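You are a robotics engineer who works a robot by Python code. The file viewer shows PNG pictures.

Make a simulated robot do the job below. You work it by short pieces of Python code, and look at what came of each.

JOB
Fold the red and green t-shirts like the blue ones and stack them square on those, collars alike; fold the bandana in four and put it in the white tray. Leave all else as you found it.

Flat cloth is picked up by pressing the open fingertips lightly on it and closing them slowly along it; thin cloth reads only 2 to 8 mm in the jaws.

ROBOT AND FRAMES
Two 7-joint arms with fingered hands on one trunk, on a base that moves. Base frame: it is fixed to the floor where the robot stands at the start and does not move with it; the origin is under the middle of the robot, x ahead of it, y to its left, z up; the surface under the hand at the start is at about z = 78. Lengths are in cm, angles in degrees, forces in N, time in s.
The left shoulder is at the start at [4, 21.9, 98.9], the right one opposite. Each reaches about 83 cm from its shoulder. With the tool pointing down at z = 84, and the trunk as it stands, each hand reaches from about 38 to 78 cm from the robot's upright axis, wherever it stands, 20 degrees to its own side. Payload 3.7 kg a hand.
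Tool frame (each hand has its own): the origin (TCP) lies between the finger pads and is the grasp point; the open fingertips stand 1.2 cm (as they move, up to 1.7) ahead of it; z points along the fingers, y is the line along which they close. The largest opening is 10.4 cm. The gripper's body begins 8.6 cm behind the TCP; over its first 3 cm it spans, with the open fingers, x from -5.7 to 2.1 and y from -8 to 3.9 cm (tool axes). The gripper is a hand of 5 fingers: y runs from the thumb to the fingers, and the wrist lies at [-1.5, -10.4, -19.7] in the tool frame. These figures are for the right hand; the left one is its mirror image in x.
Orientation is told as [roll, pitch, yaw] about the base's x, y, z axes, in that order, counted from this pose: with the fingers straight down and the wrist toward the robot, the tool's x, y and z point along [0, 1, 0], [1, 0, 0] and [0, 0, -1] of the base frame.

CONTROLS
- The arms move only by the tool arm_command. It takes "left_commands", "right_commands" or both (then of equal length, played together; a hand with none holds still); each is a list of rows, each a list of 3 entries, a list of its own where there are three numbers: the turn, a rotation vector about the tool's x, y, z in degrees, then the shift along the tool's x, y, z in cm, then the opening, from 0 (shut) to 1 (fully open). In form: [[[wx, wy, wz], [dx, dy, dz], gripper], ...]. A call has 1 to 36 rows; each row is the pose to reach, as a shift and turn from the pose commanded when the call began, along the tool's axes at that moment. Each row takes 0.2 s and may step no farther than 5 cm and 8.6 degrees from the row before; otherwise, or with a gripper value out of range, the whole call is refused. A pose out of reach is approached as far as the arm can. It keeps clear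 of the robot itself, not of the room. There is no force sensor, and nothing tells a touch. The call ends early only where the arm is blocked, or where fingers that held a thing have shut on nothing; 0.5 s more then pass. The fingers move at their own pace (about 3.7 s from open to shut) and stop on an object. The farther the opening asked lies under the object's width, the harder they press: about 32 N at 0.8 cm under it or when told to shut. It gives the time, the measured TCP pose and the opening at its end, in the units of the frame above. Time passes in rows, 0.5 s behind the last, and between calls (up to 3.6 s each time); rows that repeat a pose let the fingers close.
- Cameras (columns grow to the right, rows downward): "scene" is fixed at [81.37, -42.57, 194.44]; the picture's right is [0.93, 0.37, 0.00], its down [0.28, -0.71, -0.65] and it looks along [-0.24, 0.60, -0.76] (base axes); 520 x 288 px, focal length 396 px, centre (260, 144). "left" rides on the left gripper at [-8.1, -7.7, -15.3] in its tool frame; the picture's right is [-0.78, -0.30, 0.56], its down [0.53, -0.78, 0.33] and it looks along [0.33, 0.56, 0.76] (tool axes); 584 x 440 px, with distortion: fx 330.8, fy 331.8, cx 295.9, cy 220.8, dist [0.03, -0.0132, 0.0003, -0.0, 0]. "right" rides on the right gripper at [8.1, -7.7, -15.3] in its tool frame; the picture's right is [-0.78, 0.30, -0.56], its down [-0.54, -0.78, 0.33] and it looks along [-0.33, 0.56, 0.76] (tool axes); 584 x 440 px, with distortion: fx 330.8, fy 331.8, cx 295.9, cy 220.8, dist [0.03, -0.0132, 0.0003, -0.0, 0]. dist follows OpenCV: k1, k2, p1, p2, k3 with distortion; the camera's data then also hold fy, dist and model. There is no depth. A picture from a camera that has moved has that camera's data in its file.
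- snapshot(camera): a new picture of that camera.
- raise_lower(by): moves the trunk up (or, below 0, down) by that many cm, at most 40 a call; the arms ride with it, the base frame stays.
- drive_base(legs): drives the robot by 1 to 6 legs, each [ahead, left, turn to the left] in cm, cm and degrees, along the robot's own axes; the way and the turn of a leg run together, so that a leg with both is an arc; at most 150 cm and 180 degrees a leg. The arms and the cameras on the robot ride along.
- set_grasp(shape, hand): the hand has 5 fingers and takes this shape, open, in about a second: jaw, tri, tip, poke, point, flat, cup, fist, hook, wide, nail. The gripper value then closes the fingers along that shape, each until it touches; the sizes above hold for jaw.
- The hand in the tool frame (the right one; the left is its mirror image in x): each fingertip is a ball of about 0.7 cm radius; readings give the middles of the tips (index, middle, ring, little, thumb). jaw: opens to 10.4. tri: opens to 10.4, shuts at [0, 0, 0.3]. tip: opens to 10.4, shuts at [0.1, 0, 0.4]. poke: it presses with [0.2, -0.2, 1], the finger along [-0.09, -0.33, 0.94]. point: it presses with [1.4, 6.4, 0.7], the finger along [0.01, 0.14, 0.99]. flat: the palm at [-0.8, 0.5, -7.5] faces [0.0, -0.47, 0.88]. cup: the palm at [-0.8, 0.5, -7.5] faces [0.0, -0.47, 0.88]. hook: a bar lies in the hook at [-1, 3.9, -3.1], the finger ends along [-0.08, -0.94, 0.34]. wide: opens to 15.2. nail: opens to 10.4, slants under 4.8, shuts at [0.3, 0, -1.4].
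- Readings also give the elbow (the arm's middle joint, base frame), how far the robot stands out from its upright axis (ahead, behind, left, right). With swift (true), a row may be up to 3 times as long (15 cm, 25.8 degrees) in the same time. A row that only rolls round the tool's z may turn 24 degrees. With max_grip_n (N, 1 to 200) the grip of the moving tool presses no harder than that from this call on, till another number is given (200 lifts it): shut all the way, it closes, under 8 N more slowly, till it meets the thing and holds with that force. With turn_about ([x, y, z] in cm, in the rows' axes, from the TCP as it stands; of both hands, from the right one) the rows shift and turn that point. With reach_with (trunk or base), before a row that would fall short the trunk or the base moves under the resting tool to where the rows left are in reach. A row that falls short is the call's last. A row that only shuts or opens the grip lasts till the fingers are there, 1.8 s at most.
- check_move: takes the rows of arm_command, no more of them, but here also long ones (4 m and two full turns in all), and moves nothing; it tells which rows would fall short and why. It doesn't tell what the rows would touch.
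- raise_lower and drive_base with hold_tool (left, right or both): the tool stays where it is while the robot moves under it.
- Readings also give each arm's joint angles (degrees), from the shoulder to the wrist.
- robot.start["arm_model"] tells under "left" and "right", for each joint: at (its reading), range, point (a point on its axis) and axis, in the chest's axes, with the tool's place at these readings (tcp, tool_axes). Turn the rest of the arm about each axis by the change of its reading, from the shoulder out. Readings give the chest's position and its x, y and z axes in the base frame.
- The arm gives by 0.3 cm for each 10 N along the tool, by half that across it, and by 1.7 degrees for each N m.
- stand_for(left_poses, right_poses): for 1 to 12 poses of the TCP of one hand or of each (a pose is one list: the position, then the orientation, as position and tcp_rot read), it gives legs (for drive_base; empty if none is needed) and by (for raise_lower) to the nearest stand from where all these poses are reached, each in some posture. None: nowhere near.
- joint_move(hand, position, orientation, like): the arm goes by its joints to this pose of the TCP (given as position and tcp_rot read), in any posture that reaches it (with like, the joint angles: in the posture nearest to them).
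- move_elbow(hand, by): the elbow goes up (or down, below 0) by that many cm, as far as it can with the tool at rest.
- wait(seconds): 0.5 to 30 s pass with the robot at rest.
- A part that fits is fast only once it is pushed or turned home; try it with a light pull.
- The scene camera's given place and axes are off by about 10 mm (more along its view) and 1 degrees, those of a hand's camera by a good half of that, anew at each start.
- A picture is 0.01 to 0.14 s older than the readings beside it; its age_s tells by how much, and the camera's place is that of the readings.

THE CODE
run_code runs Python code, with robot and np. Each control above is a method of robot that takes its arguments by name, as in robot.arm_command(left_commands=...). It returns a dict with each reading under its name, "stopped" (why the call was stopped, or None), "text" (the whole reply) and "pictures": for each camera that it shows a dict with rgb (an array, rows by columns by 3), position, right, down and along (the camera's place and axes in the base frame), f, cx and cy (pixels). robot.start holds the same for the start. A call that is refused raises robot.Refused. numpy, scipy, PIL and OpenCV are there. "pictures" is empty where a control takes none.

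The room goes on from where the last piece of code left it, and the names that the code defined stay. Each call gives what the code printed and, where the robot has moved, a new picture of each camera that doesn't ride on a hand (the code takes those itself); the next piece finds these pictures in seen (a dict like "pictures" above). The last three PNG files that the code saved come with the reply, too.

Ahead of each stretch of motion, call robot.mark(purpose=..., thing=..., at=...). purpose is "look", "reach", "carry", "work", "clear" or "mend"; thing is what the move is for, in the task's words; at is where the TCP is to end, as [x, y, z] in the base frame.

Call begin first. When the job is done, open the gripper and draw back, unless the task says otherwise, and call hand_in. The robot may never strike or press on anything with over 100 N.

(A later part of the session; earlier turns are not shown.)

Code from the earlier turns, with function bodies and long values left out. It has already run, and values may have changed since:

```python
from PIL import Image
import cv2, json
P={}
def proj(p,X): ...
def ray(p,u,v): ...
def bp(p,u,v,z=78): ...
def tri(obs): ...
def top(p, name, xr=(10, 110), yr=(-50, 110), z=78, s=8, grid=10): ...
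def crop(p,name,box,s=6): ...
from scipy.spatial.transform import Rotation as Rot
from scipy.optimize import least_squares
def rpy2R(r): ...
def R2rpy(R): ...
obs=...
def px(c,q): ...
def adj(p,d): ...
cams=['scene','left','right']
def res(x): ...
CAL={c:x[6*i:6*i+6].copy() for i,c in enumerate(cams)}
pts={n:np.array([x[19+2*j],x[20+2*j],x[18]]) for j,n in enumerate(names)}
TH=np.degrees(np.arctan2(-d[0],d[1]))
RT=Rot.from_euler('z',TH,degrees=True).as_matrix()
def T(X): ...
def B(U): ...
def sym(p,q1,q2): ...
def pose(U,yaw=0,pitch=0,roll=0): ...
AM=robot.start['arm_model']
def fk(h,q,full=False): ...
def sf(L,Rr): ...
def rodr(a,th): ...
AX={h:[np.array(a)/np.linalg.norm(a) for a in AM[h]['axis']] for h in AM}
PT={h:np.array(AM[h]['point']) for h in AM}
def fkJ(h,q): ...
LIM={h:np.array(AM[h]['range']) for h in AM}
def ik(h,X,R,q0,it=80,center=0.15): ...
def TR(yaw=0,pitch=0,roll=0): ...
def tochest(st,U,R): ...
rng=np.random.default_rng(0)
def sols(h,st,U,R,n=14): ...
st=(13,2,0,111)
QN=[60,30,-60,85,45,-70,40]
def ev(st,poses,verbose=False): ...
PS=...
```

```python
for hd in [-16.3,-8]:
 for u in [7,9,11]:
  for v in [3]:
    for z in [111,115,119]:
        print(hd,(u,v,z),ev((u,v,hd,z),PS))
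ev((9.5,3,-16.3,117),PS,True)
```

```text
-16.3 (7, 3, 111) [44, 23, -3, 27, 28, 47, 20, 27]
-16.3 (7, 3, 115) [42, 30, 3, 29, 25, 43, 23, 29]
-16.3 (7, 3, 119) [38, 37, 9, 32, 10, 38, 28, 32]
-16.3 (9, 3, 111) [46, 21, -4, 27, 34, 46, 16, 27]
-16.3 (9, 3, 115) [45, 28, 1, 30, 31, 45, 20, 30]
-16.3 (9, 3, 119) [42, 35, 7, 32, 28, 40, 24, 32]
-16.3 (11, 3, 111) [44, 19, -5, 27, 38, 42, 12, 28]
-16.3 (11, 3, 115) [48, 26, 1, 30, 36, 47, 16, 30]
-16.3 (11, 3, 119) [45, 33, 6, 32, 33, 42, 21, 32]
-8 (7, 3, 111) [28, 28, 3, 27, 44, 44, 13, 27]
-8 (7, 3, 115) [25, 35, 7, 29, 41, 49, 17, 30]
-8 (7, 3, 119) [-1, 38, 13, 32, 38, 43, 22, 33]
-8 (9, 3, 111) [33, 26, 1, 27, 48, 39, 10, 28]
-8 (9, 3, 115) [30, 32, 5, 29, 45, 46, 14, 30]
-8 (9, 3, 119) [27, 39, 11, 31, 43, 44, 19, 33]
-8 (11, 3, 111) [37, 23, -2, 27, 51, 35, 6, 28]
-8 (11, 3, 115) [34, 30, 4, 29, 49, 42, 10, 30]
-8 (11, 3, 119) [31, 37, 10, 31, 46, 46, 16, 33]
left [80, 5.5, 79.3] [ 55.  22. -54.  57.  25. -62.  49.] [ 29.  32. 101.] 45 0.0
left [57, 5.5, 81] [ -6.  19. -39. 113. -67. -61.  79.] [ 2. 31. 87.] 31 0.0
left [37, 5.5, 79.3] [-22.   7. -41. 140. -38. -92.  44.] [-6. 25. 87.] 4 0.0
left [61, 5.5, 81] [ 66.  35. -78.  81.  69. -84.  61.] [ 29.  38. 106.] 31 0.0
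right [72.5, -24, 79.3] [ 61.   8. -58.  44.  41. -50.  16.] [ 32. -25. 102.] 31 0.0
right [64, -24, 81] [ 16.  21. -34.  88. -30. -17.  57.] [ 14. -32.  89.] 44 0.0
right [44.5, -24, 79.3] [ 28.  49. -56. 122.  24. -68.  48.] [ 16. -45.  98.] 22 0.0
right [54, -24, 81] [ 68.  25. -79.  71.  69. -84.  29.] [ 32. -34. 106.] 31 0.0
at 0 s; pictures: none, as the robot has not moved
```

```python
CMD={};GR={'left':1.0,'right':1.0}; LAST=robot.start; LOG=[]; TIPS=[]
def meas(r,h): return T(r[h+'_position']), RT.T@rpy2R(r[h+'_tcp_rot'])
def sync(r,hs=('left','right')):
    for h in hs: CMD[h]=meas(r,h)
def stand(r=None):
    r=r or LAST; x,y,hd=r['robot x, y, heading']; c=T(r['chest position']); return (c[0],c[1],hd-TH,c[2])
def show(r,hs=('left','right')):
    global LAST; LAST=r
    print('t',r['t'],'stopped',r['stopped'],'stand',np.round(stand(r),1))
    for h in hs:
        U,R=meas(r,h); tips=np.array(r[h+'_fingertips']); TIPS.append((h,r[h+'_shape'],r[h+'_grip_width'],tips))
        print(h,np.round(U,2),'rpy',np.round(R2rpy(R),1),'w',r[h+'_grip_width'],'err',np.round(U-CMD[h][0],2) if h in CMD else '','q',np.round(r[h+'_joint angles']).astype(int),'elb',np.round(T(r[h+'_elbow'])))
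        print('    tips',tips[[0,1,2,4]].tolist())
def tcam(p,c):
    q=adj(p,CAL[c])
    for k in ['position','right','down','along']: q[k]=T(q[k])
    return q
SH=[]
def snap(cs=('scene','left','right')):
    out={}
    for c in cs:
        r=robot.snapshot(camera=c); out[c]=tcam(r['pictures'][c],c); out[c]['raw']=r['pictures'][c]
    SH.append(out); return out
def sv(p,name,s=2):
    im=Image.fromarray(p['rgb']); im.resize((im.width*s,im.height*s),Image.BICUBIC).save(name)
def both(V,name,s=1.4):
    im=Image.fromarray(np.hstack([V['left']['rgb'],V['right']['rgb']])); im.resize((int(im.width*s),int(im.height*s)),Image.BICUBIC).save(name)
robot.mark(purpose='reach',thing='red t-shirt',at=list(B([78,5.5,88])))
r=robot.drive_base(legs=[[8.4,4.6,6.3]]); print(r['text'][:300]); sync(r); show(r)
```

```text
t: 1.6
left_position: [35.19, 47.0, 123.16]
left_tcp_rot: [-0.1, 0.2, 6.8]
left_grip_width: 10.37
left_shape: jaw
left_fingertips: [[-0.69, 5.79, 0.31], [1.1, 5.93, 0.43], [2.76, 5.98, 0.07], [4.34, 5.73, -1.9], [-0.04, -5.83, 0.19]]
left_joint angles: [10.8, 134.3, 33.4, 75.9, 127.7, -98.1, 11.9]
l
t 1.6 stopped None stand [  9.3   3.  -10.   98.9]
left [ 46.95  35.26 123.16] rpy [-0.1  0.2 -9.5] w 10.37 err [0. 0. 0.] q [ 11 134  33  76 128 -98  12] elb [ 18.  46. 122.]
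    tips [[-0.69, 5.79, 0.31], [1.1, 5.93, 0.43], [2.76, 5.98, 0.07], [-0.04, -5.83, 0.19]]
right [ 45.29   0.24 129.37] rpy [ -0.6  -0.2 -10. ] w 10.37 err [0. 0. 0.] q [ 162   -9 -106   33  -54  108 -138] elb [ 21. -15. 128.]
    tips [[0.63, 5.75, 0.31], [-1.05, 5.95, 0.36], [-2.84, 5.91, -0.04], [-0.04, -5.9, 0.21]]
at 2 s; pictures: scene
```

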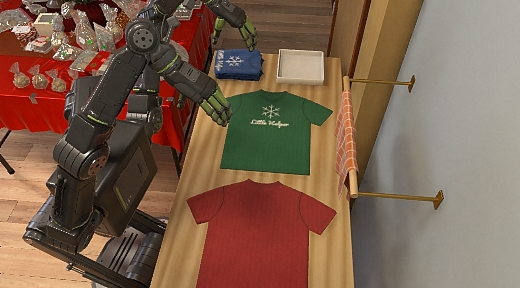

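```python
V1=snap()
r=robot.raise_lower(by=19,hold_tool='both'); show(r); sync(r)
V=snap(); both(V,'b.png')
acc=np.mean([robot.snapshot(camera='scene')['pictures']['scene']['rgb'].astype(float) for i in range(6)],0)
Vs=dict(V['scene']); Vs['rgb']=acc.astype(np.uint8)
crop(Vs,'c.png',(205,38,275,92),16)
```

```text
t 4.8 stopped None stand [  9.3   2.9 -10.  117.7]
left [ 46.85  35.14 123.14] rpy [ 0.1  0.1 -9.7] w 10.37 err [-0.1  -0.13 -0.02] q [ 33 104  15 117 107 -93  30] elb [ 20.  54. 126.]
    tips [[-0.69, 5.79, 0.31], [1.1, 5.93, 0.43], [2.76, 5.98, 0.07], [-0.04, -5.83, 0.19]]
right [4.5200e+01 1.0000e-01 1.2926e+02] rpy [ -0.4   0.  -10.1] w 10.37 err [-0.09 -0.14 -0.11] q [ 161   10 -109   93  -57   78 -106] elb [ 20. -25. 147.]
    tips [[0.63, 5.75, 0.31], [-1.05, 5.95, 0.36], [-2.84, 5.91, -0.04], [-0.04, -5.9, 0.21]]
at 5 s; pictures: scene, b.png, c.png
```

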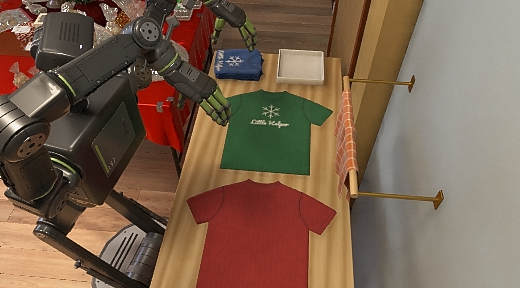

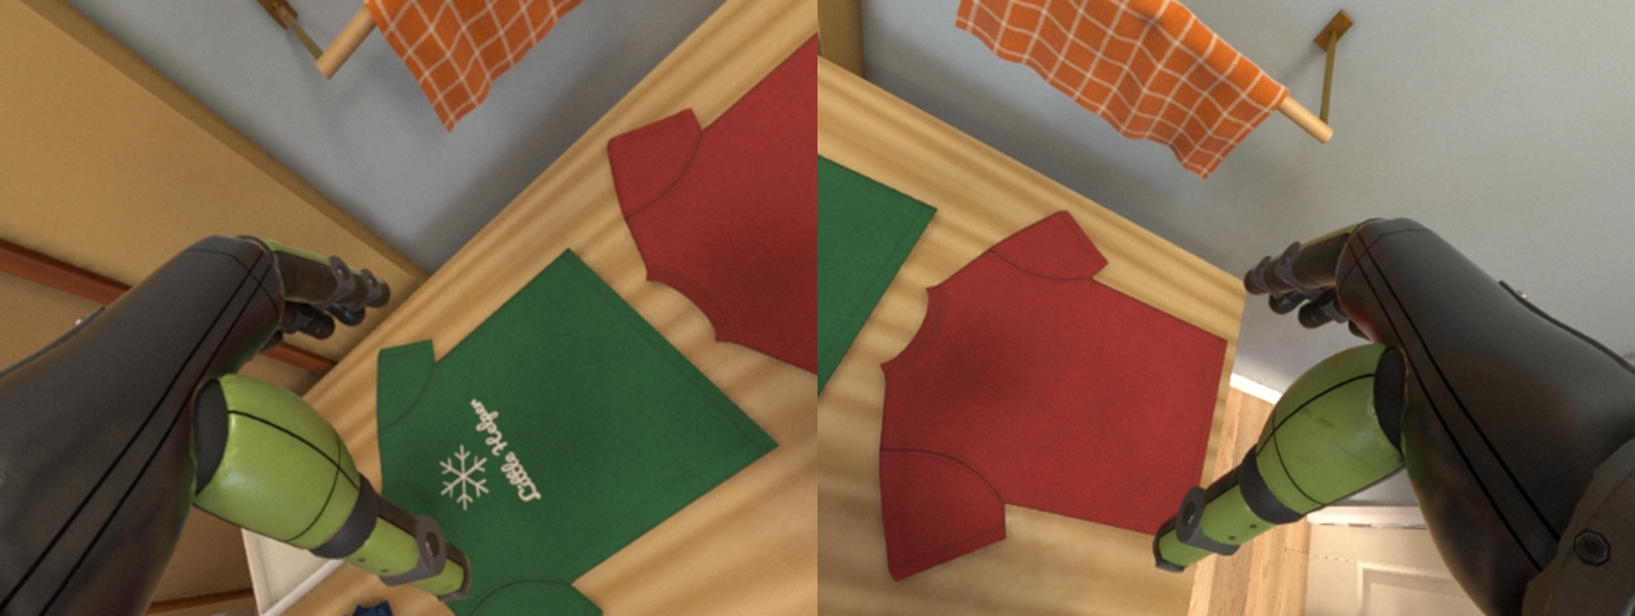

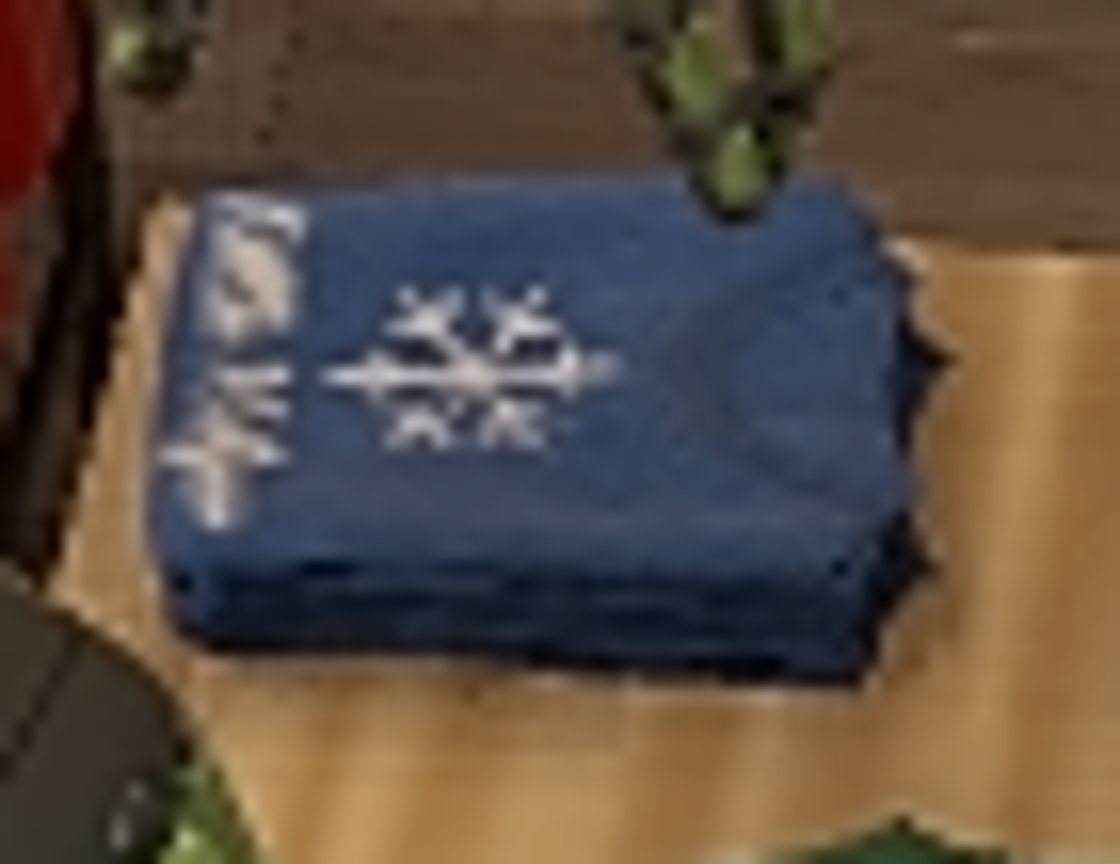

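```python
def cp(q): return (205+(q[0]+0.5)/16-0.5,38+(q[1]+0.5)/16-0.5)
for z in [81,82,83,84]:
    print(z,[np.round(bp(Vs,*cp(q),z)[:2],1).tolist() for q in [(500,565),(560,178),(470,375),(150,500),(200,195),(915,500),(920,275),(860,560),(840,180)]])
print([np.round(bp(Vs,*cp(q),78.4)[:2],1).tolist() for q in [(200,650),(860,688),(935,572),(955,360)]])
a=top(V['left'],None,xr=(25,95),yr=(-35,95),z=78.2,s=8);b=top(V['right'],None,xr=(25,95),yr=(-35,95),z=78.2,s=8);c=top(Vs,None,xr=(25,95),yr=(-35,95),z=78.2,s=8)
Image.fromarray(np.hstack([a,b,c])).save('a.png')
top(Vs,'b.png',xr=(25,60),yr=(65,100),z=83,s=24,grid=5)
```

```text
81 [[41.3, 72.6], [40.7, 90.4], [39.3, 80.9], [31.1, 74.5], [30.2, 88.6], [52.6, 76.5], [51.8, 86.7], [51.3, 73.7], [49.0, 91.1]]
82 [[41.6, 71.4], [40.9, 89.0], [39.6, 79.6], [31.4, 73.2], [30.5, 87.2], [52.7, 75.2], [51.9, 85.4], [51.4, 72.5], [49.1, 89.7]]
83 [[41.8, 70.2], [41.1, 87.7], [39.8, 78.3], [31.7, 72.0], [30.8, 85.9], [52.8, 74.0], [52.0, 84.1], [51.6, 71.3], [49.3, 88.3]]
84 [[42.0, 69.0], [41.4, 86.3], [40.0, 77.0], [32.1, 70.8], [31.1, 84.5], [52.9, 72.8], [52.1, 82.7], [51.7, 70.1], [49.4, 87.0]]
[[32.9, 71.2], [51.5, 71.3], [53.2, 76.5], [52.9, 86.2]]
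at 5 s; pictures: a.png, b.png
```

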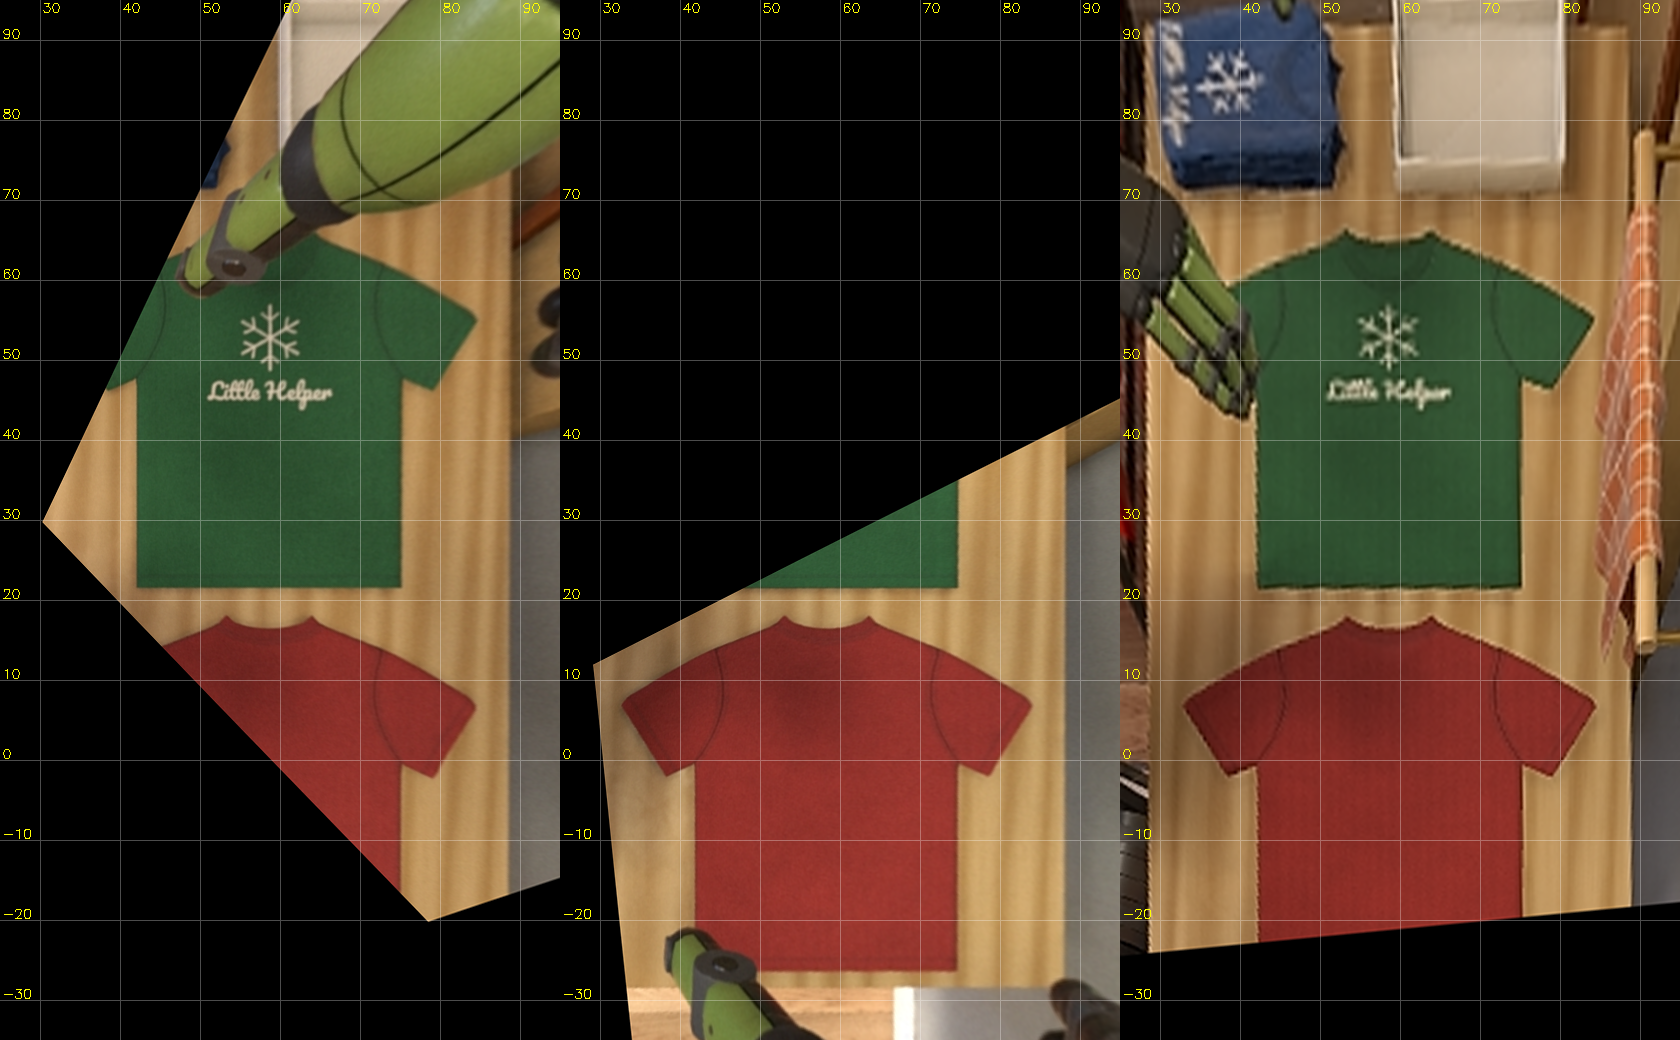

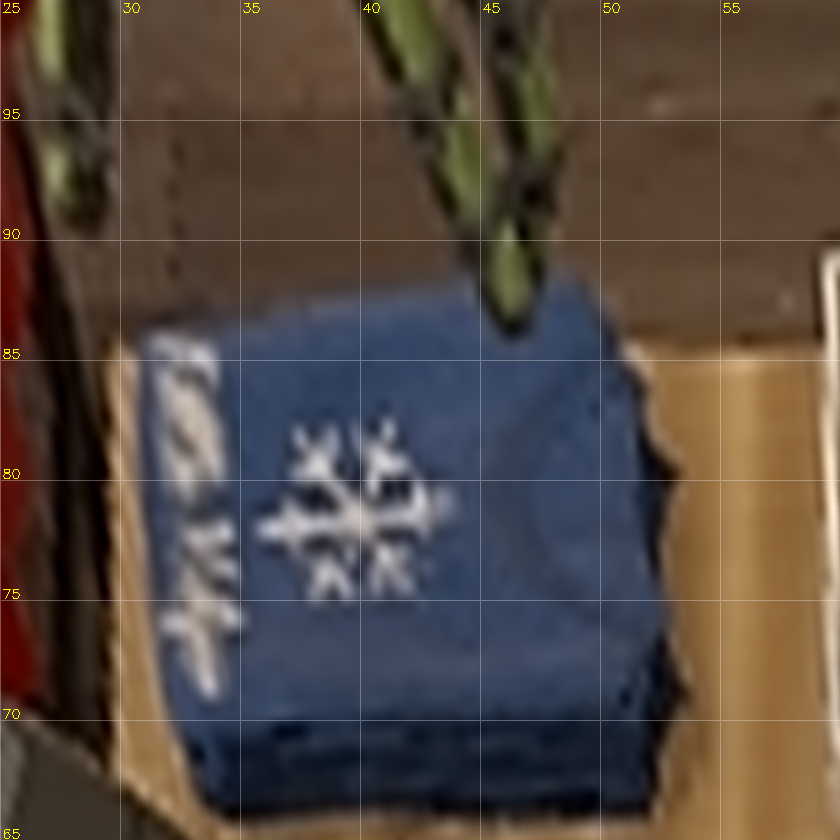

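```python
from scipy.spatial.transform import Slerp
from scipy.interpolate import CubicSpline, PchipInterpolator
np.set_printoptions(suppress=True,linewidth=200)
def rows_of(h,path):
    U0,Ra=CMD[h]
    return [[list(np.round(Rot.from_matrix(Ra.T@R).as_rotvec(degrees=True),3)),list(np.round(Ra.T@(np.array(U,float)-U0),3)),float(np.clip(g,0,1))] for U,R,g in path]
def cur(h): return (CMD[h][0].copy(),CMD[h][1].copy(),GR[h])
def ease(t): return 0.35*t+0.65*(t*t*(3-2*t))
def spline(keys,n,e=ease,ts=None):
    # keys: list of (U,R,g), the first is the start; gives n rows on a smooth path
    Us=np.array([k[0] for k in keys],float); Rs=Rot.from_matrix(np.array([k[1] for k in keys])); gs=np.array([k[2] for k in keys],float)
    if ts is None:
        d=np.maximum(np.linalg.norm(np.diff(Us,axis=0),axis=1),np.degrees((Rs[:-1].inv()*Rs[1:]).magnitude())*0.4)+1e-3
        ts=np.r_[0,np.cumsum(d)]/d.sum()
    t=np.clip(e(np.arange(1,n+1)/n),0,1); ts=np.array(ts,float); ts[-1]=1
    U=PchipInterpolator(ts,Us)(t); R=Slerp(ts,Rs)(t).as_matrix(); g=np.interp(t,ts,gs)
    return list(zip(U,R,g))
def steps(h,path):
    p=[cur(h)]+list(path)
    return max(np.linalg.norm(np.array(b[0])-a[0]) for a,b in zip(p,p[1:])),max(np.degrees(Rot.from_matrix(a[1].T@b[1]).magnitude()) for a,b in zip(p,p[1:]))
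def pad(p,n): return list(p)+[p[-1]]*(n-len(p))
def chk(L=None,Rr=None):
    kw={}
    if L: kw['left_commands']=rows_of('left',L)
    if Rr: kw['right_commands']=rows_of('right',Rr)
    r=robot.check_move(**kw); print('CHECK',r['text'] if isinstance(r,dict) else r)
def go(L=None,Rr=None,quiet=False,**kw):
    ps={h:p for h,p in (('left',L),('right',Rr)) if p}
    n=max(len(p) for p in ps.values()); ps={h:pad(p,n) for h,p in ps.items()}
    for h in ps:
        s=steps(h,ps[h]); assert s[0]<=5 and s[1]<=8.6 or kw.get('swift'),(h,s)
    for i in range(0,n,36):
        r=robot.arm_command(**{h+'_commands':rows_of(h,p[i:i+36]) for h,p in ps.items()},**kw)
        bad=r['stopped'] is not None
        for h,p in ps.items():
            U,R,g=p[i:i+36][-1]; CMD[h]=(np.array(U,float),R); GR[h]=g
            if np.linalg.norm(meas(r,h)[0]-U)>1.5: bad=True
        if bad:
            print('!!',r['text']); show(r); sync(r,list(ps)); return r
    if not quiet: show(r,list(ps))
    else: globals()['LAST']=r
    return r
def simj(h,q1,n=8):
    st=stand(); q0=np.array(LAST[h+'_joint angles']); Rz=Rot.from_euler('z',st[2],degrees=True).as_matrix()
    for t in np.linspace(0,1,n):
        X,Rt,J,_=fkJ(h,q0+(q1-q0)*t); o=np.array([st[0],st[1],st[3]])
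        print(np.round(Rz@X+o),np.round(R2rpy(Rz@Rt)),'elb',np.round(Rz@J[3]+o))
def myik(h,U,R,q0=QN,st=None):
    return ik(h,*tochest(st or stand(),U,R),q0)
q,e,el,m=myik('right',[70,-23,88],TR()); print(q,e,m); simj('right',q); qR=q
q,e,el,m=myik('left',[72,6,88],TR()); print(q,e,m); simj('left',q); qL=q
chk([([72,6,88],TR(),.4),([80,5.5,79.3],TR(),.4),([57,5.5,81],TR(pitch=-45),.4),([37,5.5,79.3],TR(),.4),([61,5.5,81],TR(pitch=35),.4)],None)
chk(None,[([70,-23,88],TR(),.4),([72.5,-24,79.3],TR(),.4),([64,-24,81],TR(pitch=-55),.4),([44.5,-24,79.3],TR(),.4),([54,-24,81],TR(pitch=45),.4)])
```

```text
[ 62.9167116   27.16535683 -61.59485367  73.25646001  43.92496927 -64.29285436  31.72185371] 3.456338291251563e-14 50.16535683075392
[ 45.  -0. 129.] [ -0.   0. -10.] elb [ 20. -25. 147.]
[ 45.  11. 130.] [40. 25. -7.] elb [ 26. -27. 144.]
[ 48.  17. 137.] [92. 53. 14.] elb [ 31. -30. 139.]
[ 58.  13. 143.] [-178.   52.   75.] elb [ 35. -32. 133.]
[ 71.   3. 141.] [-127.   18.   93.] elb [ 37. -33. 126.]
[ 80.  -9. 127.] [-87. -16.  78.] elb [ 37. -35. 119.]
[ 80. -19. 107.] [-36. -25.  36.] elb [ 36. -36. 112.]
[ 70. -23.  88.] [-0.  0.  0.] elb [ 33. -37. 105.]
[ 63.0582087   27.15904164 -66.63579886  82.88814424  33.00729582 -77.48220803  61.12386674] 3.3713951582618975e-14 37.51779196872327
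[ 47.  35. 123.] [  0.   0. -10.] elb [ 20.  54. 126.]
[ 53.  37. 119.] [-9.  1. -2.] elb [ 23.  55. 120.]
[ 58.  36. 113.] [-15.   4.   4.] elb [ 27.  54. 115.]
[ 63.  33. 106.] [-17.   8.   7.] elb [ 31.  51. 111.]
[67. 28. 99.] [-16.  10.   8.] elb [ 35.  48. 108.]
[69. 21. 94.] [-12.  10.   8.] elb [ 39.  43. 106.]
[71. 14. 90.] [-7.  7.  5.] elb [ 43.  38. 105.]
[72.  6. 88.] [-0.  0. -0.] elb [ 45.  32. 105.]
CHECK left hand would fall short: row 1, 2, 3, 4, 5 (row 1: joint 1, 2 at its end (1 is at the shoulder); short by 8.5 cm and 2.0 degrees; another posture of the arm reaches the last pose; with reach_with the robot looks for a place from which the rows are in reach)
left fingertips at the last pose, as now bent (base frame): [[61.6, 23.0, 77.6], [61.2, 24.6, 77.5], [61.0, 26.3, 77.8], [61.4, 28.0, 79.5], [52.3, 20.9, 84.4]]
CHECK right hand would fall short: row 3, 4 (row 3: joint 5 at its end (1 is at the shoulder); short by 6.0 cm and 37.0 degrees; another posture of the arm reaches the last pose; with reach_with the robot looks for a place from which the rows are in reach)
right fingertips at the last pose, as now bent (base frame): [[62.4, -6.4, 77.0], [62.9, -8.0, 76.8], [63.6, -9.6, 77.1], [65.2, -10.7, 78.6], [54.6, -9.3, 85.3]]
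at 5 s; pictures: scene
```

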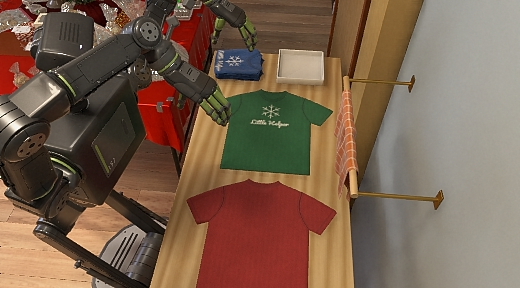

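```python
def jm(h,U,R,like):
    r=robot.joint_move(hand=h,position=list(B(U)),orientation=list(R2rpy(RT@R)),like=[float(a) for a in like])
    CMD[h]=(np.array(U,float),R); show(r,[h]); return r
q,e,el,m=myik('right',[56,-25,94],TR()); print(np.round(q),m)
robot.mark(purpose='reach',thing='red t-shirt, far hem corner',at=list(B([56,-25,94])))
r=jm('right',[56,-25,94],TR(),q)
q,e,el,m=myik('left',[62,10,92],TR()); print(np.round(q),m)
robot.mark(purpose='reach',thing='red t-shirt, far sleeve',at=list(B([62,10,92])))
r=jm('left',[62,10,92],TR(),q)
V=snap(); both(V,'b.png')
chk([([72,6,88],TR(),.4),([80,5.5,79.3],TR(),.4),([57,5.5,81],TR(pitch=-45),.4),([37,5.5,79.3],TR(),.4),([61,5.5,81],TR(pitch=35),.4)],
[([70,-23,88],TR(),.4),([72.5,-24,79.3],TR(),.4),([64,-24,81],TR(pitch=-55),.4),([44.5,-24,79.3],TR(),.4),([54,-24,81],TR(pitch=45),.4)])
```

```text
[ 66.  52. -67. 113.  50. -74.  49.] 30.889916949348546
t 8.9 stopped None stand [  9.3   2.7 -10.  117.9]
right [ 56.03 -24.92  93.88] rpy [-0.   0.3  0. ] w 10.37 err [ 0.03  0.08 -0.12] q [ 64  51 -66 113  50 -74  48] elb [ 24. -46. 110.]
    tips [[0.63, 5.75, 0.31], [-1.05, 5.95, 0.36], [-2.84, 5.91, -0.04], [-0.04, -5.9, 0.21]]
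[ 68.  43. -74. 113.  39. -87.  76.] 28.028652965371947
t 12.5 stopped None stand [  9.4   2.6 -10.  117.8]
left [62.   10.06 91.96] rpy [0.  0.1 0. ] w 10.37 err [-0.    0.06 -0.04] q [ 65  43 -71 113  38 -88  74] elb [ 43.  39. 108.]
    tips [[-0.69, 5.79, 0.31], [1.1, 5.93, 0.43], [2.76, 5.98, 0.07], [-0.04, -5.83, 0.19]]
CHECK every row is in reach
left fingertips at the last pose, as now bent (base frame): [[61.6, 23.1, 77.4], [61.1, 24.7, 77.3], [61.0, 26.4, 77.6], [61.3, 28.1, 79.3], [52.3, 21.0, 84.2]]
right fingertips at the last pose, as now bent (base frame): [[62.1, -6.3, 76.7], [62.6, -7.9, 76.5], [63.4, -9.4, 76.8], [64.9, -10.5, 78.3], [54.4, -9.1, 85.0]]
at 13 s; pictures: scene, b.png
```

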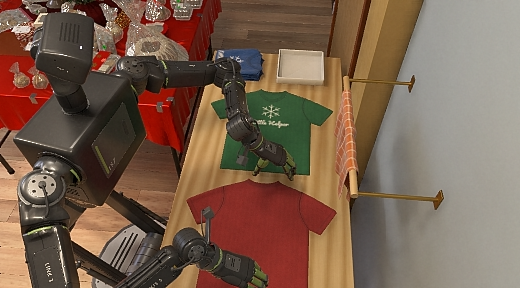

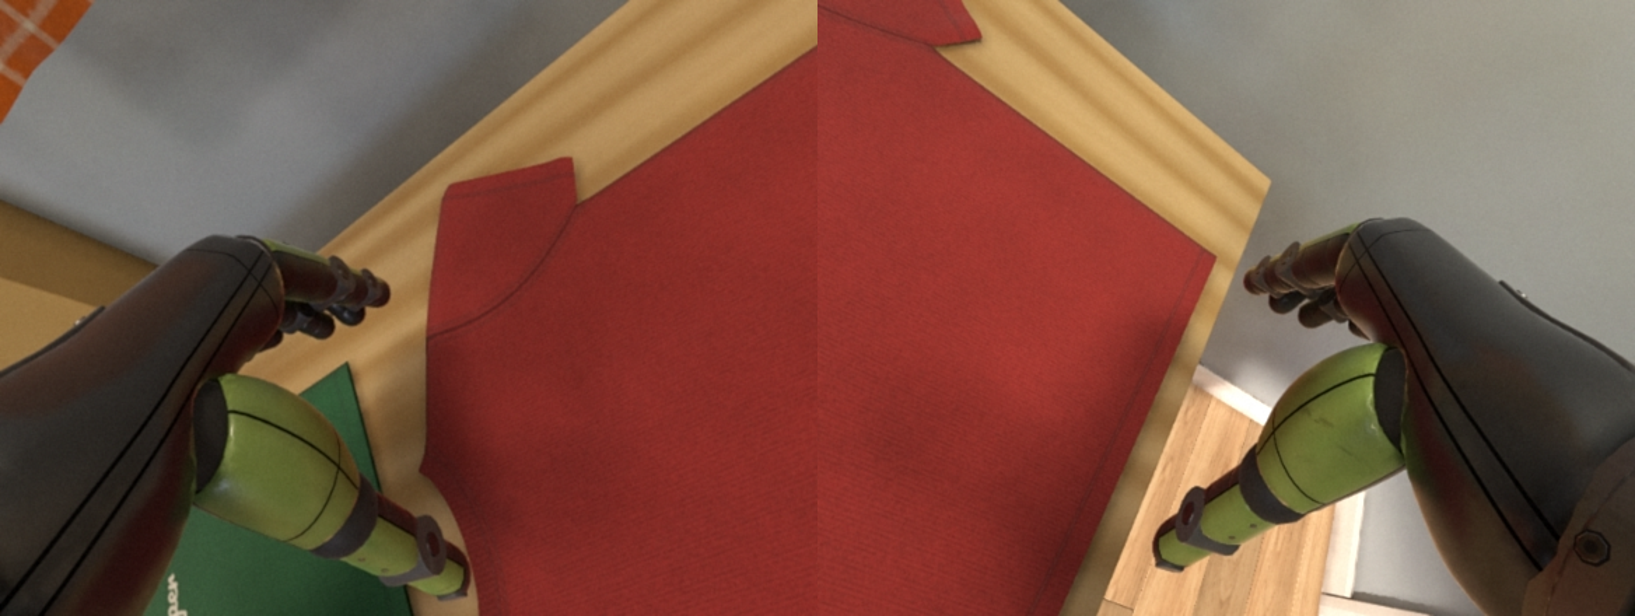

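```python
def bq(V,q):
    # pixel of the 1.4x pair picture -> (camera,u,v)
    x=(q[0]+0.5)/1.4-0.5; y=(q[1]+0.5)/1.4-0.5
    return (V['left'],x,y) if x<584 else (V['right'],x-584,y)
Va,Vb=SH[1],SH[2]
C={'r_sft':[(Vb,(446,183)),(Va,(607,143)),(Va,(1067,209))],'r_sfb':[(Vb,(572,155)),(Va,(692,107)),(Vb,(983,41)),(Va,(1109,266))],'r_af':[(Vb,(577,205)),(Va,(702,131)),(Vb,(933,47)),(Va,(1094,279))],
'r_cf':[(Vb,(419,470)),(Va,(646,279)),(Va,(925,287))],'g_hf':[(Vb,(347,362)),(Va,(569,247)),(Va,(938,209))],'r_hf':[(Vb,(1217,257)),(Va,(1228,341))],'t_fr':[(Vb,(1272,181))]}
for n,o in C.items():
    ob=[bq(v,q) for v,q in o]
    print(n,np.round(T(pts[n]),1),[np.round(bp(*b,78.2)[:2],1).tolist() for b in ob], np.round(tri(ob)[0],1) if len(ob)>1 else '')
a=top(Vb['left'],None,xr=(50,92),yr=(-32,28),z=78.2,s=16,grid=5);b=top(Vb['right'],None,xr=(50,92),yr=(-32,28),z=78.2,s=16,grid=5)
Image.fromarray(np.hstack([a,b])).save('a.png')
```

```text
r_sft [84.3  7.3 78.2] [[85.1, 6.7], [84.2, 7.3], [84.2, 6.9]] [84.6  6.9 78. ]
r_sfb [79.  -2.1 78.2] [[79.2, -2.4], [78.9, -2.4], [77.4, -2.3], [78.0, -2.3]] [78.3 -2.2 78.4]
r_af [75.3 -0.5 78.2] [[75.3, -0.6], [75.1, -0.4], [74.0, -0.7], [74.7, -0.8]] [75.  -0.6 77.9]
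r_cf [64.  18.  78.2] [[64.2, 17.9], [64.1, 18.0], [63.7, 18.2]] [64.  18.  78.1]
g_hf [75.1 21.6 78.2] [[75.3, 21.5], [75.0, 21.5], [74.6, 21.5]] [75.  21.5 78.3]
r_hf [ 75.  -26.5  78.2] [[74.0, -26.1], [74.5, -26.5]] [ 74.4 -26.4  77.9]
t_fr [ 88.6 -28.6  78.2] [[86.8, -28.1]]
at 13 s; pictures: a.png
```

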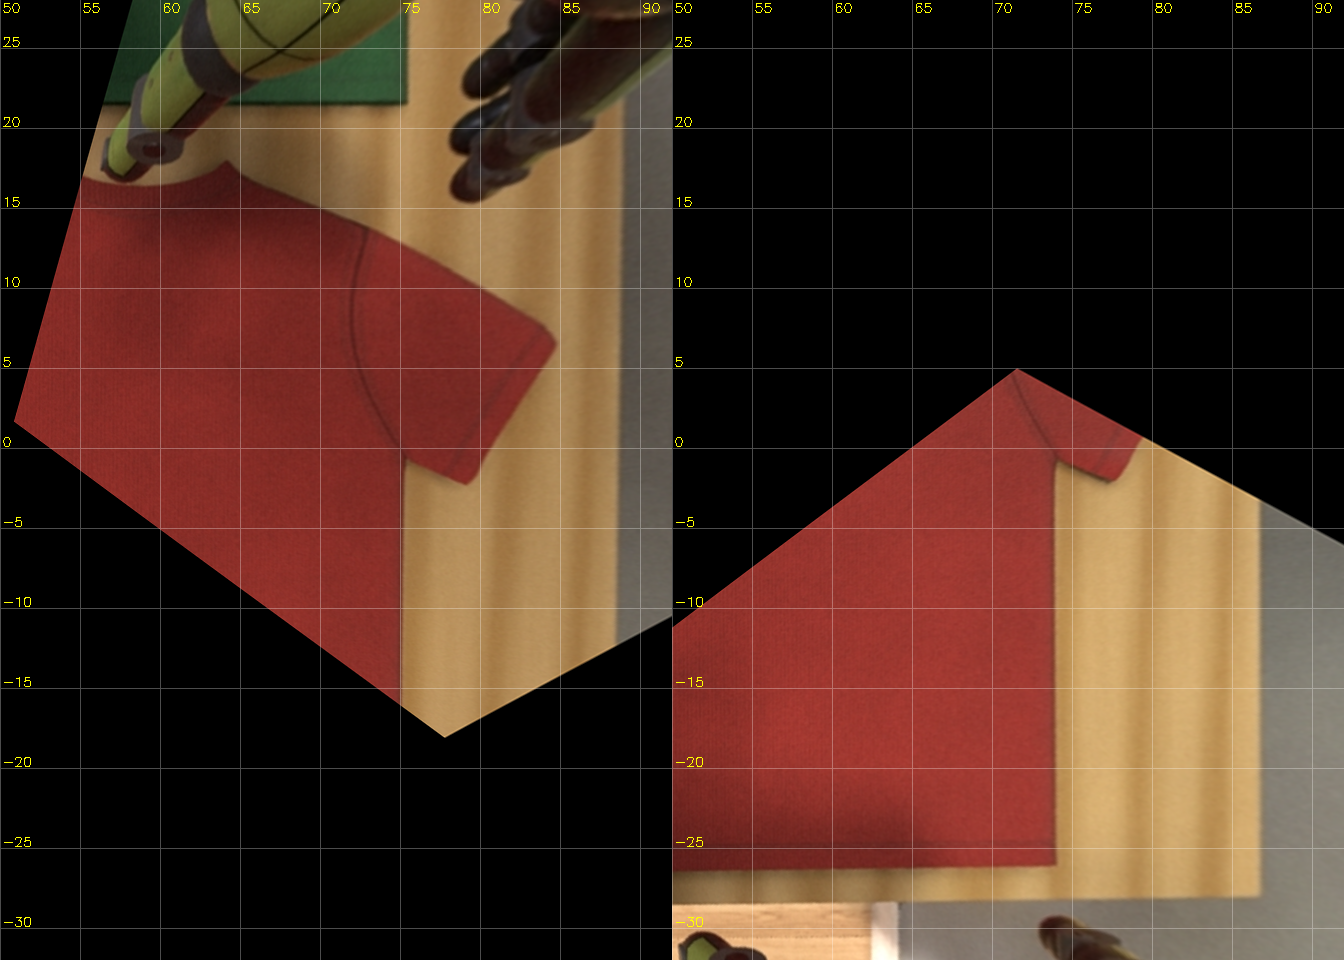

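```python
def raw2T(p):
    q=dict(p)
    for k in ['position','right','down','along']: q[k]=T(p[k])
    return q
views=[]  # (camera, raw view in table frame, {name:(u,v)})
for c in cams: views.append((c,raw2T(P[c]),{n:px(c,o[c]) for n,o in obs.items() if c in o}))
def add(V,d):
    dd={'left':{},'right':{}}
    for n,q in d:
        p,u,v=bq(V,q); dd['left' if p is V['left'] else 'right'][n]=(u,v)
    for c in dd:
        if dd[c]: views.append((c,raw2T(V[c]['raw']),dd[c]))
add(Va,[('r_sfb',(692,107)),('r_af',(702,131)),('r_cf',(646,279)),('r_cn',(716,342)),('g_hf',(569,247)),('g_hn',(779,445)),('g_sfb',(432,339)),('g_af',(436,362)),('g_an',(573,583)),('r_shf',(626,217)),
 ('r_sfb',(1109,266)),('r_af',(1094,279)),('r_cf',(925,287)),('r_cn',(880,364)),('g_hf',(938,209)),('r_hf',(1228,341)),('r_an',(1004,503)),('r_snb',(1006,540)),('r_shn',(881,449)),('r_shf',(991,249))])
add(Vb,[('r_sfb',(572,155)),('r_af',(577,205)),('r_cf',(419,470)),('g_hf',(347,362)),('r_shf',(427,337)),('r_sfb',(983,41)),('r_af',(933,47)),('r_hf',(1217,257)),('t_fr',(1272,181))])
def fit(views,verbose=True):
    nm=sorted({n for v in views for n in v[2]}); nv=len(views)
    x0=np.r_[np.zeros(18),78.2,np.array([T(pts[n])[:2] for n in nm]).ravel(),np.zeros(6*nv)]
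    o=19+2*len(nm)
    def rs(x):
        r=[]
        for i,c in enumerate(cams):
            s=(0.8,0.7) if c=='scene' else (0.4,0.45)
            r+=list(x[6*i:6*i+3]/s[0])+list(x[6*i+3:6*i+6]/s[1])
        r.append((x[18]-78.2)/0.5)
        for k,(c,p,d) in enumerate(views):
            e=x[o+6*k:o+6*k+6]; i=cams.index(c); s=(0.01,0.01) if c=='scene' else (0.2,0.2)
            r+=list(e[:3]/s[0])+list(e[3:]/s[1]); q=adj(p,x[6*i:6*i+6]+e)
            X=np.array([[x[19+2*nm.index(n)],x[20+2*nm.index(n)],x[18]] for n in d])
            r+=list(((proj(q,X)-np.array(list(d.values())))/0.8).ravel())
        return np.array(r)
    S=least_squares(rs,x0,loss='soft_l1',f_scale=2); x=S.x
    print(np.round(x[:18].reshape(3,6),2),x[18],S.cost); print(np.round(x[o:].reshape(-1,6),2))
    return {c:x[6*i:6*i+6].copy() for i,c in enumerate(cams)},{n:np.round(x[19+2*j:21+2*j],1).tolist() for j,n in enumerate(nm)},x[18]
CAL,LM,ZT=fit(views); print(LM)
for h in ['left','right']:
    p=tcam(Vb[h]['raw'],h); U,R=meas(LAST,h); tp=np.array(LAST[h+'_fingertips'])
    im=cv2.resize(p['rgb'],None,fx=2,fy=2,interpolation=cv2.INTER_CUBIC)
    for t in tp:
        X=U+R@t; uv=proj(p,X); d=(X-p['position'])@p['along']; cv2.circle(im,(int(uv[0]*2+.5),int(uv[1]*2+.5)),int(0.7/d*331*2),(0,255,255),1)
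    Image.fromarray(im).save(h+'.png')
```

```text
[[-0.46  0.08 -0.62  0.15 -0.26  0.11]
 [ 0.28 -0.2   0.25  0.24  0.37  0.11]
 [-0.11 -0.14 -0.45  0.14 -0.99 -0.29]] 78.01737158451012 30.787836647879416
[[-0.    0.   -0.    0.   -0.    0.  ]
 [ 0.05 -0.04  0.04  0.09  0.05  0.02]
 [-0.12  0.09 -0.01 -0.26 -0.14 -0.03]
 [-0.03 -0.07 -0.    0.03 -0.01 -0.02]
 [-0.06  0.01  0.    0.13 -0.1  -0.16]
 [ 0.05  0.05  0.03 -0.07  0.03  0.03]
 [ 0.16 -0.15 -0.09  0.13  0.1   0.13]]
{'g_af': [75.1, 47.7], 'g_an': [41.7, 47.6], 'g_cf': [63.8, 66.1], 'g_cn': [53.1, 66.3], 'g_hf': [75.0, 21.7], 'g_hn': [41.9, 21.7], 'g_sfb': [78.8, 46.3], 'g_sft': [84.3, 55.3], 'g_snb': [38.4, 46.3], 'g_snt': [32.6, 55.4], 'r_af': [75.1, -0.5], 'r_an': [41.9, -0.6], 'r_cf': [63.9, 18.1], 'r_cn': [53.1, 18.1], 'r_hf': [74.9, -26.5], 'r_hn': [42.1, -26.7], 'r_sfb': [78.8, -2.1], 'r_sft': [84.2, 7.3], 'r_shf': [72.6, 13.8], 'r_shn': [44.5, 13.9], 'r_snb': [38.3, -2.2], 'r_snt': [32.7, 7.0], 't_fl': [88.6, 91.6], 't_fr': [88.2, -28.6], 't_nr': [28.5, -28.0]}
at 13 s; pictures: left.png, right.png
```

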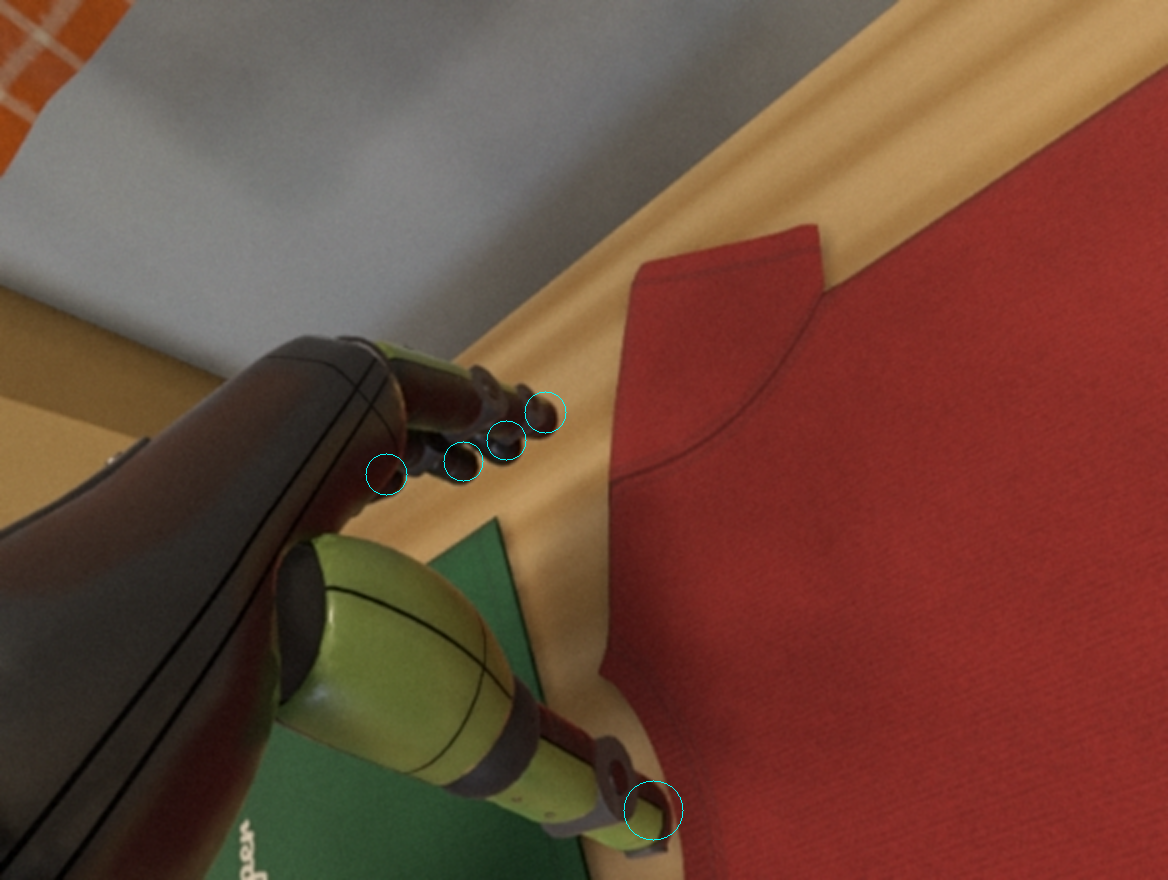

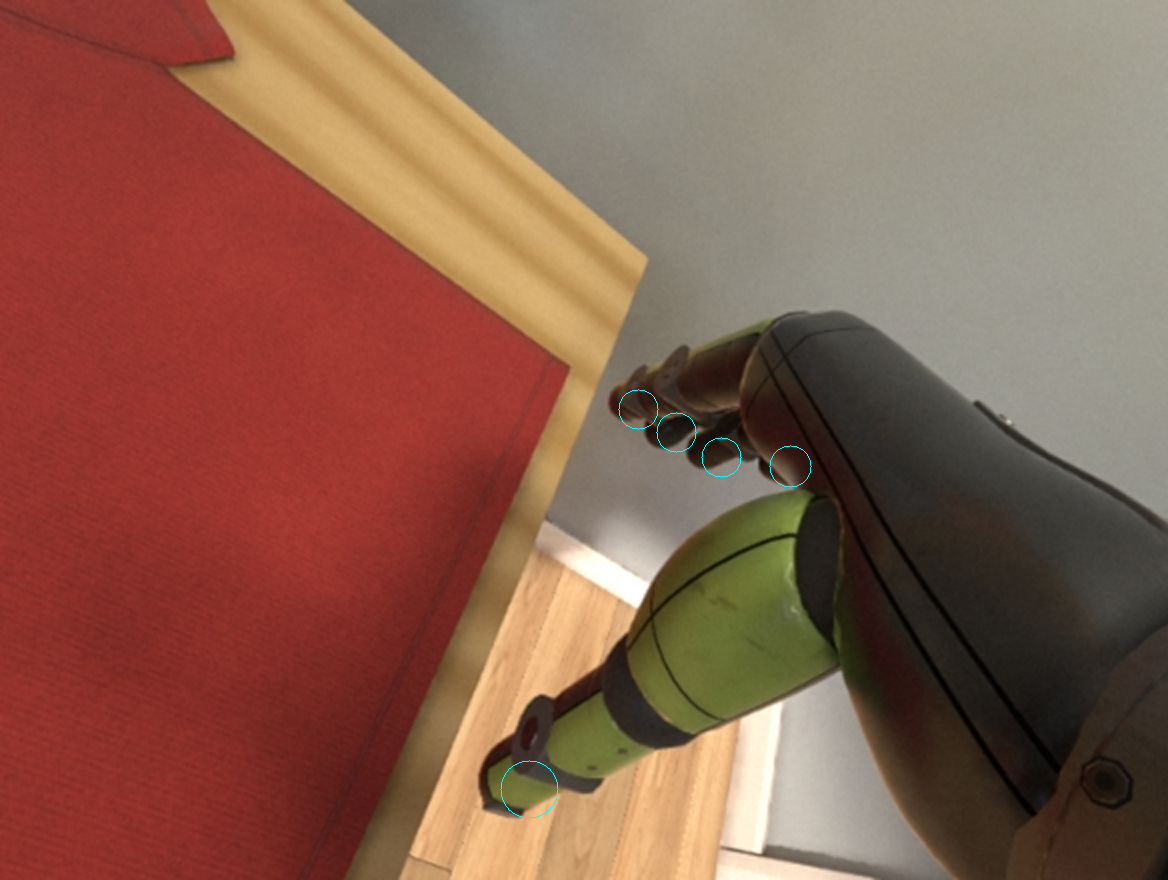

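```python
FT=[]
for h,qs in {'left':[(539,418),(502,444),(459,464),(643,822)],'right':[(628,401),(665,428),(707,449),(508,786)]}.items():
    U,R=meas(robot.start,h); tp=np.array(robot.start[h+'_fingertips'])[[0,1,2,4]]
    FT.append((h,raw2T(P[h]),U+tp@R.T,np.array([px(h,q) for q in qs])))
def fit2(views):
    nm=sorted({n for v in views for n in v[2]}); nv=len(views)
    x0=np.r_[np.zeros(18),78.1,np.array([LM[n] for n in nm]).ravel(),np.zeros(6*nv)]
    o=19+2*len(nm)
    def rs(x):
        r=[]
        for i,c in enumerate(cams):
            s=(0.8,0.7) if c=='scene' else (0.4,0.45)
            r+=list(x[6*i:6*i+3]/s[0])+list(x[6*i+3:6*i+6]/s[1])
        r.append((x[18]-78.1)/0.5)
        for h,p,X,uv in FT:
            i=cams.index(h); r+=list(((proj(adj(p,x[6*i:6*i+6]),X)-uv)/np.array([[1.5],[1.5],[1.5],[3]])).ravel())
        for k,(c,p,d) in enumerate(views):
            e=x[o+6*k:o+6*k+6]; i=cams.index(c); s=(0.01,0.01) if c=='scene' else (0.25,0.25)
            r+=list(e[:3]/s[0])+list(e[3:]/s[1]); q=adj(p,x[6*i:6*i+6]+e)
            X=np.array([[x[19+2*nm.index(n)],x[20+2*nm.index(n)],x[18]] for n in d])
            r+=list(((proj(q,X)-np.array(list(d.values())))/0.8).ravel())
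        return np.array(r)
    S=least_squares(rs,x0,loss='soft_l1',f_scale=2); x=S.x
    print(np.round(x[:18].reshape(3,6),2),x[18],S.cost); print(np.round(x[o:].reshape(-1,6),2))
    return {c:x[6*i:6*i+6].copy() for i,c in enumerate(cams)},{n:np.round(x[19+2*j:21+2*j],1).tolist() for j,n in enumerate(nm)},x[18]
CAL,LM,ZT=fit2(views); print(LM)
W=10.4
robot.mark(purpose='reach',thing='red t-shirt, far sleeve and hem corner',at=list(B([79.6,5.6,81])))
L=spline([cur('left'),([73,7,85],TR(),0.55),([79.6,5.6,81.0],TR(),0.37)],13)
Rr=spline([cur('right'),([67,-24,86],TR(),0.55),([71.9,-23.6,81.0],TR(),0.31)],13)
r=go(L,Rr); V=snap(); both(V,'b.png')
```

```text
[[-0.39  0.19 -0.93  0.06 -0.3   0.06]
 [ 0.46 -0.35  0.22  0.25  0.4  -0.01]
 [ 0.3   0.15 -0.29  0.19 -0.89 -0.3 ]] 77.95931018490867 33.08698716311197
[[-0.    0.   -0.    0.   -0.    0.  ]
 [ 0.08 -0.07  0.03  0.13  0.06  0.03]
 [-0.2   0.03 -0.01 -0.22 -0.21 -0.03]
 [-0.   -0.09 -0.01  0.03  0.03 -0.02]
 [-0.13 -0.01 -0.02  0.2  -0.19 -0.18]
 [ 0.12  0.01 -0.03 -0.05  0.07  0.04]
 [ 0.1  -0.17 -0.13  0.16  0.05  0.13]]
{'g_af': [75.0, 47.4], 'g_an': [41.7, 47.2], 'g_cf': [63.8, 65.6], 'g_cn': [53.0, 65.9], 'g_hf': [75.0, 21.3], 'g_hn': [41.9, 21.3], 'g_sfb': [78.8, 45.9], 'g_sft': [84.3, 55.0], 'g_snb': [38.3, 45.9], 'g_snt': [32.6, 55.0], 'r_af': [75.1, -0.9], 'r_an': [41.9, -1.0], 'r_cf': [63.9, 17.7], 'r_cn': [53.1, 17.7], 'r_hf': [75.0, -27.0], 'r_hn': [42.1, -27.1], 'r_sfb': [78.8, -2.5], 'r_sft': [84.2, 6.9], 'r_shf': [72.6, 13.5], 'r_shn': [44.5, 13.5], 'r_snb': [38.3, -2.6], 'r_snt': [32.7, 6.5], 't_fl': [88.5, 91.2], 't_fr': [88.3, -29.1], 't_nr': [28.5, -28.5]}
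t 16.2 stopped None stand [  9.6   2.5 -10.  117.9]
left [79.66  5.61 81.  ] rpy [ 0.2  0.1 -0.2] w 3.74 err [0.06 0.01 0.  ] q [ 66  16 -73  50  37 -57  52] elb [ 46.  25. 106.]
    tips [[-0.62, 2.6, 0.46], [1.1, 2.71, 0.43], [2.72, 2.66, 0.06], [0.0, -2.66, 0.29]]
right [ 71.88 -23.54  81.  ] rpy [0.1 0.  0.1] w 3.17 err [-0.02  0.06  0.  ] q [ 62  23 -69  60  46 -51  30] elb [ 34. -35. 105.]
    tips [[0.62, 2.24, 0.38], [-1.04, 2.27, 0.4], [-2.73, 2.43, -0.08], [0.02, -2.4, 0.26]]
at 16 s; pictures: scene, b.png
```

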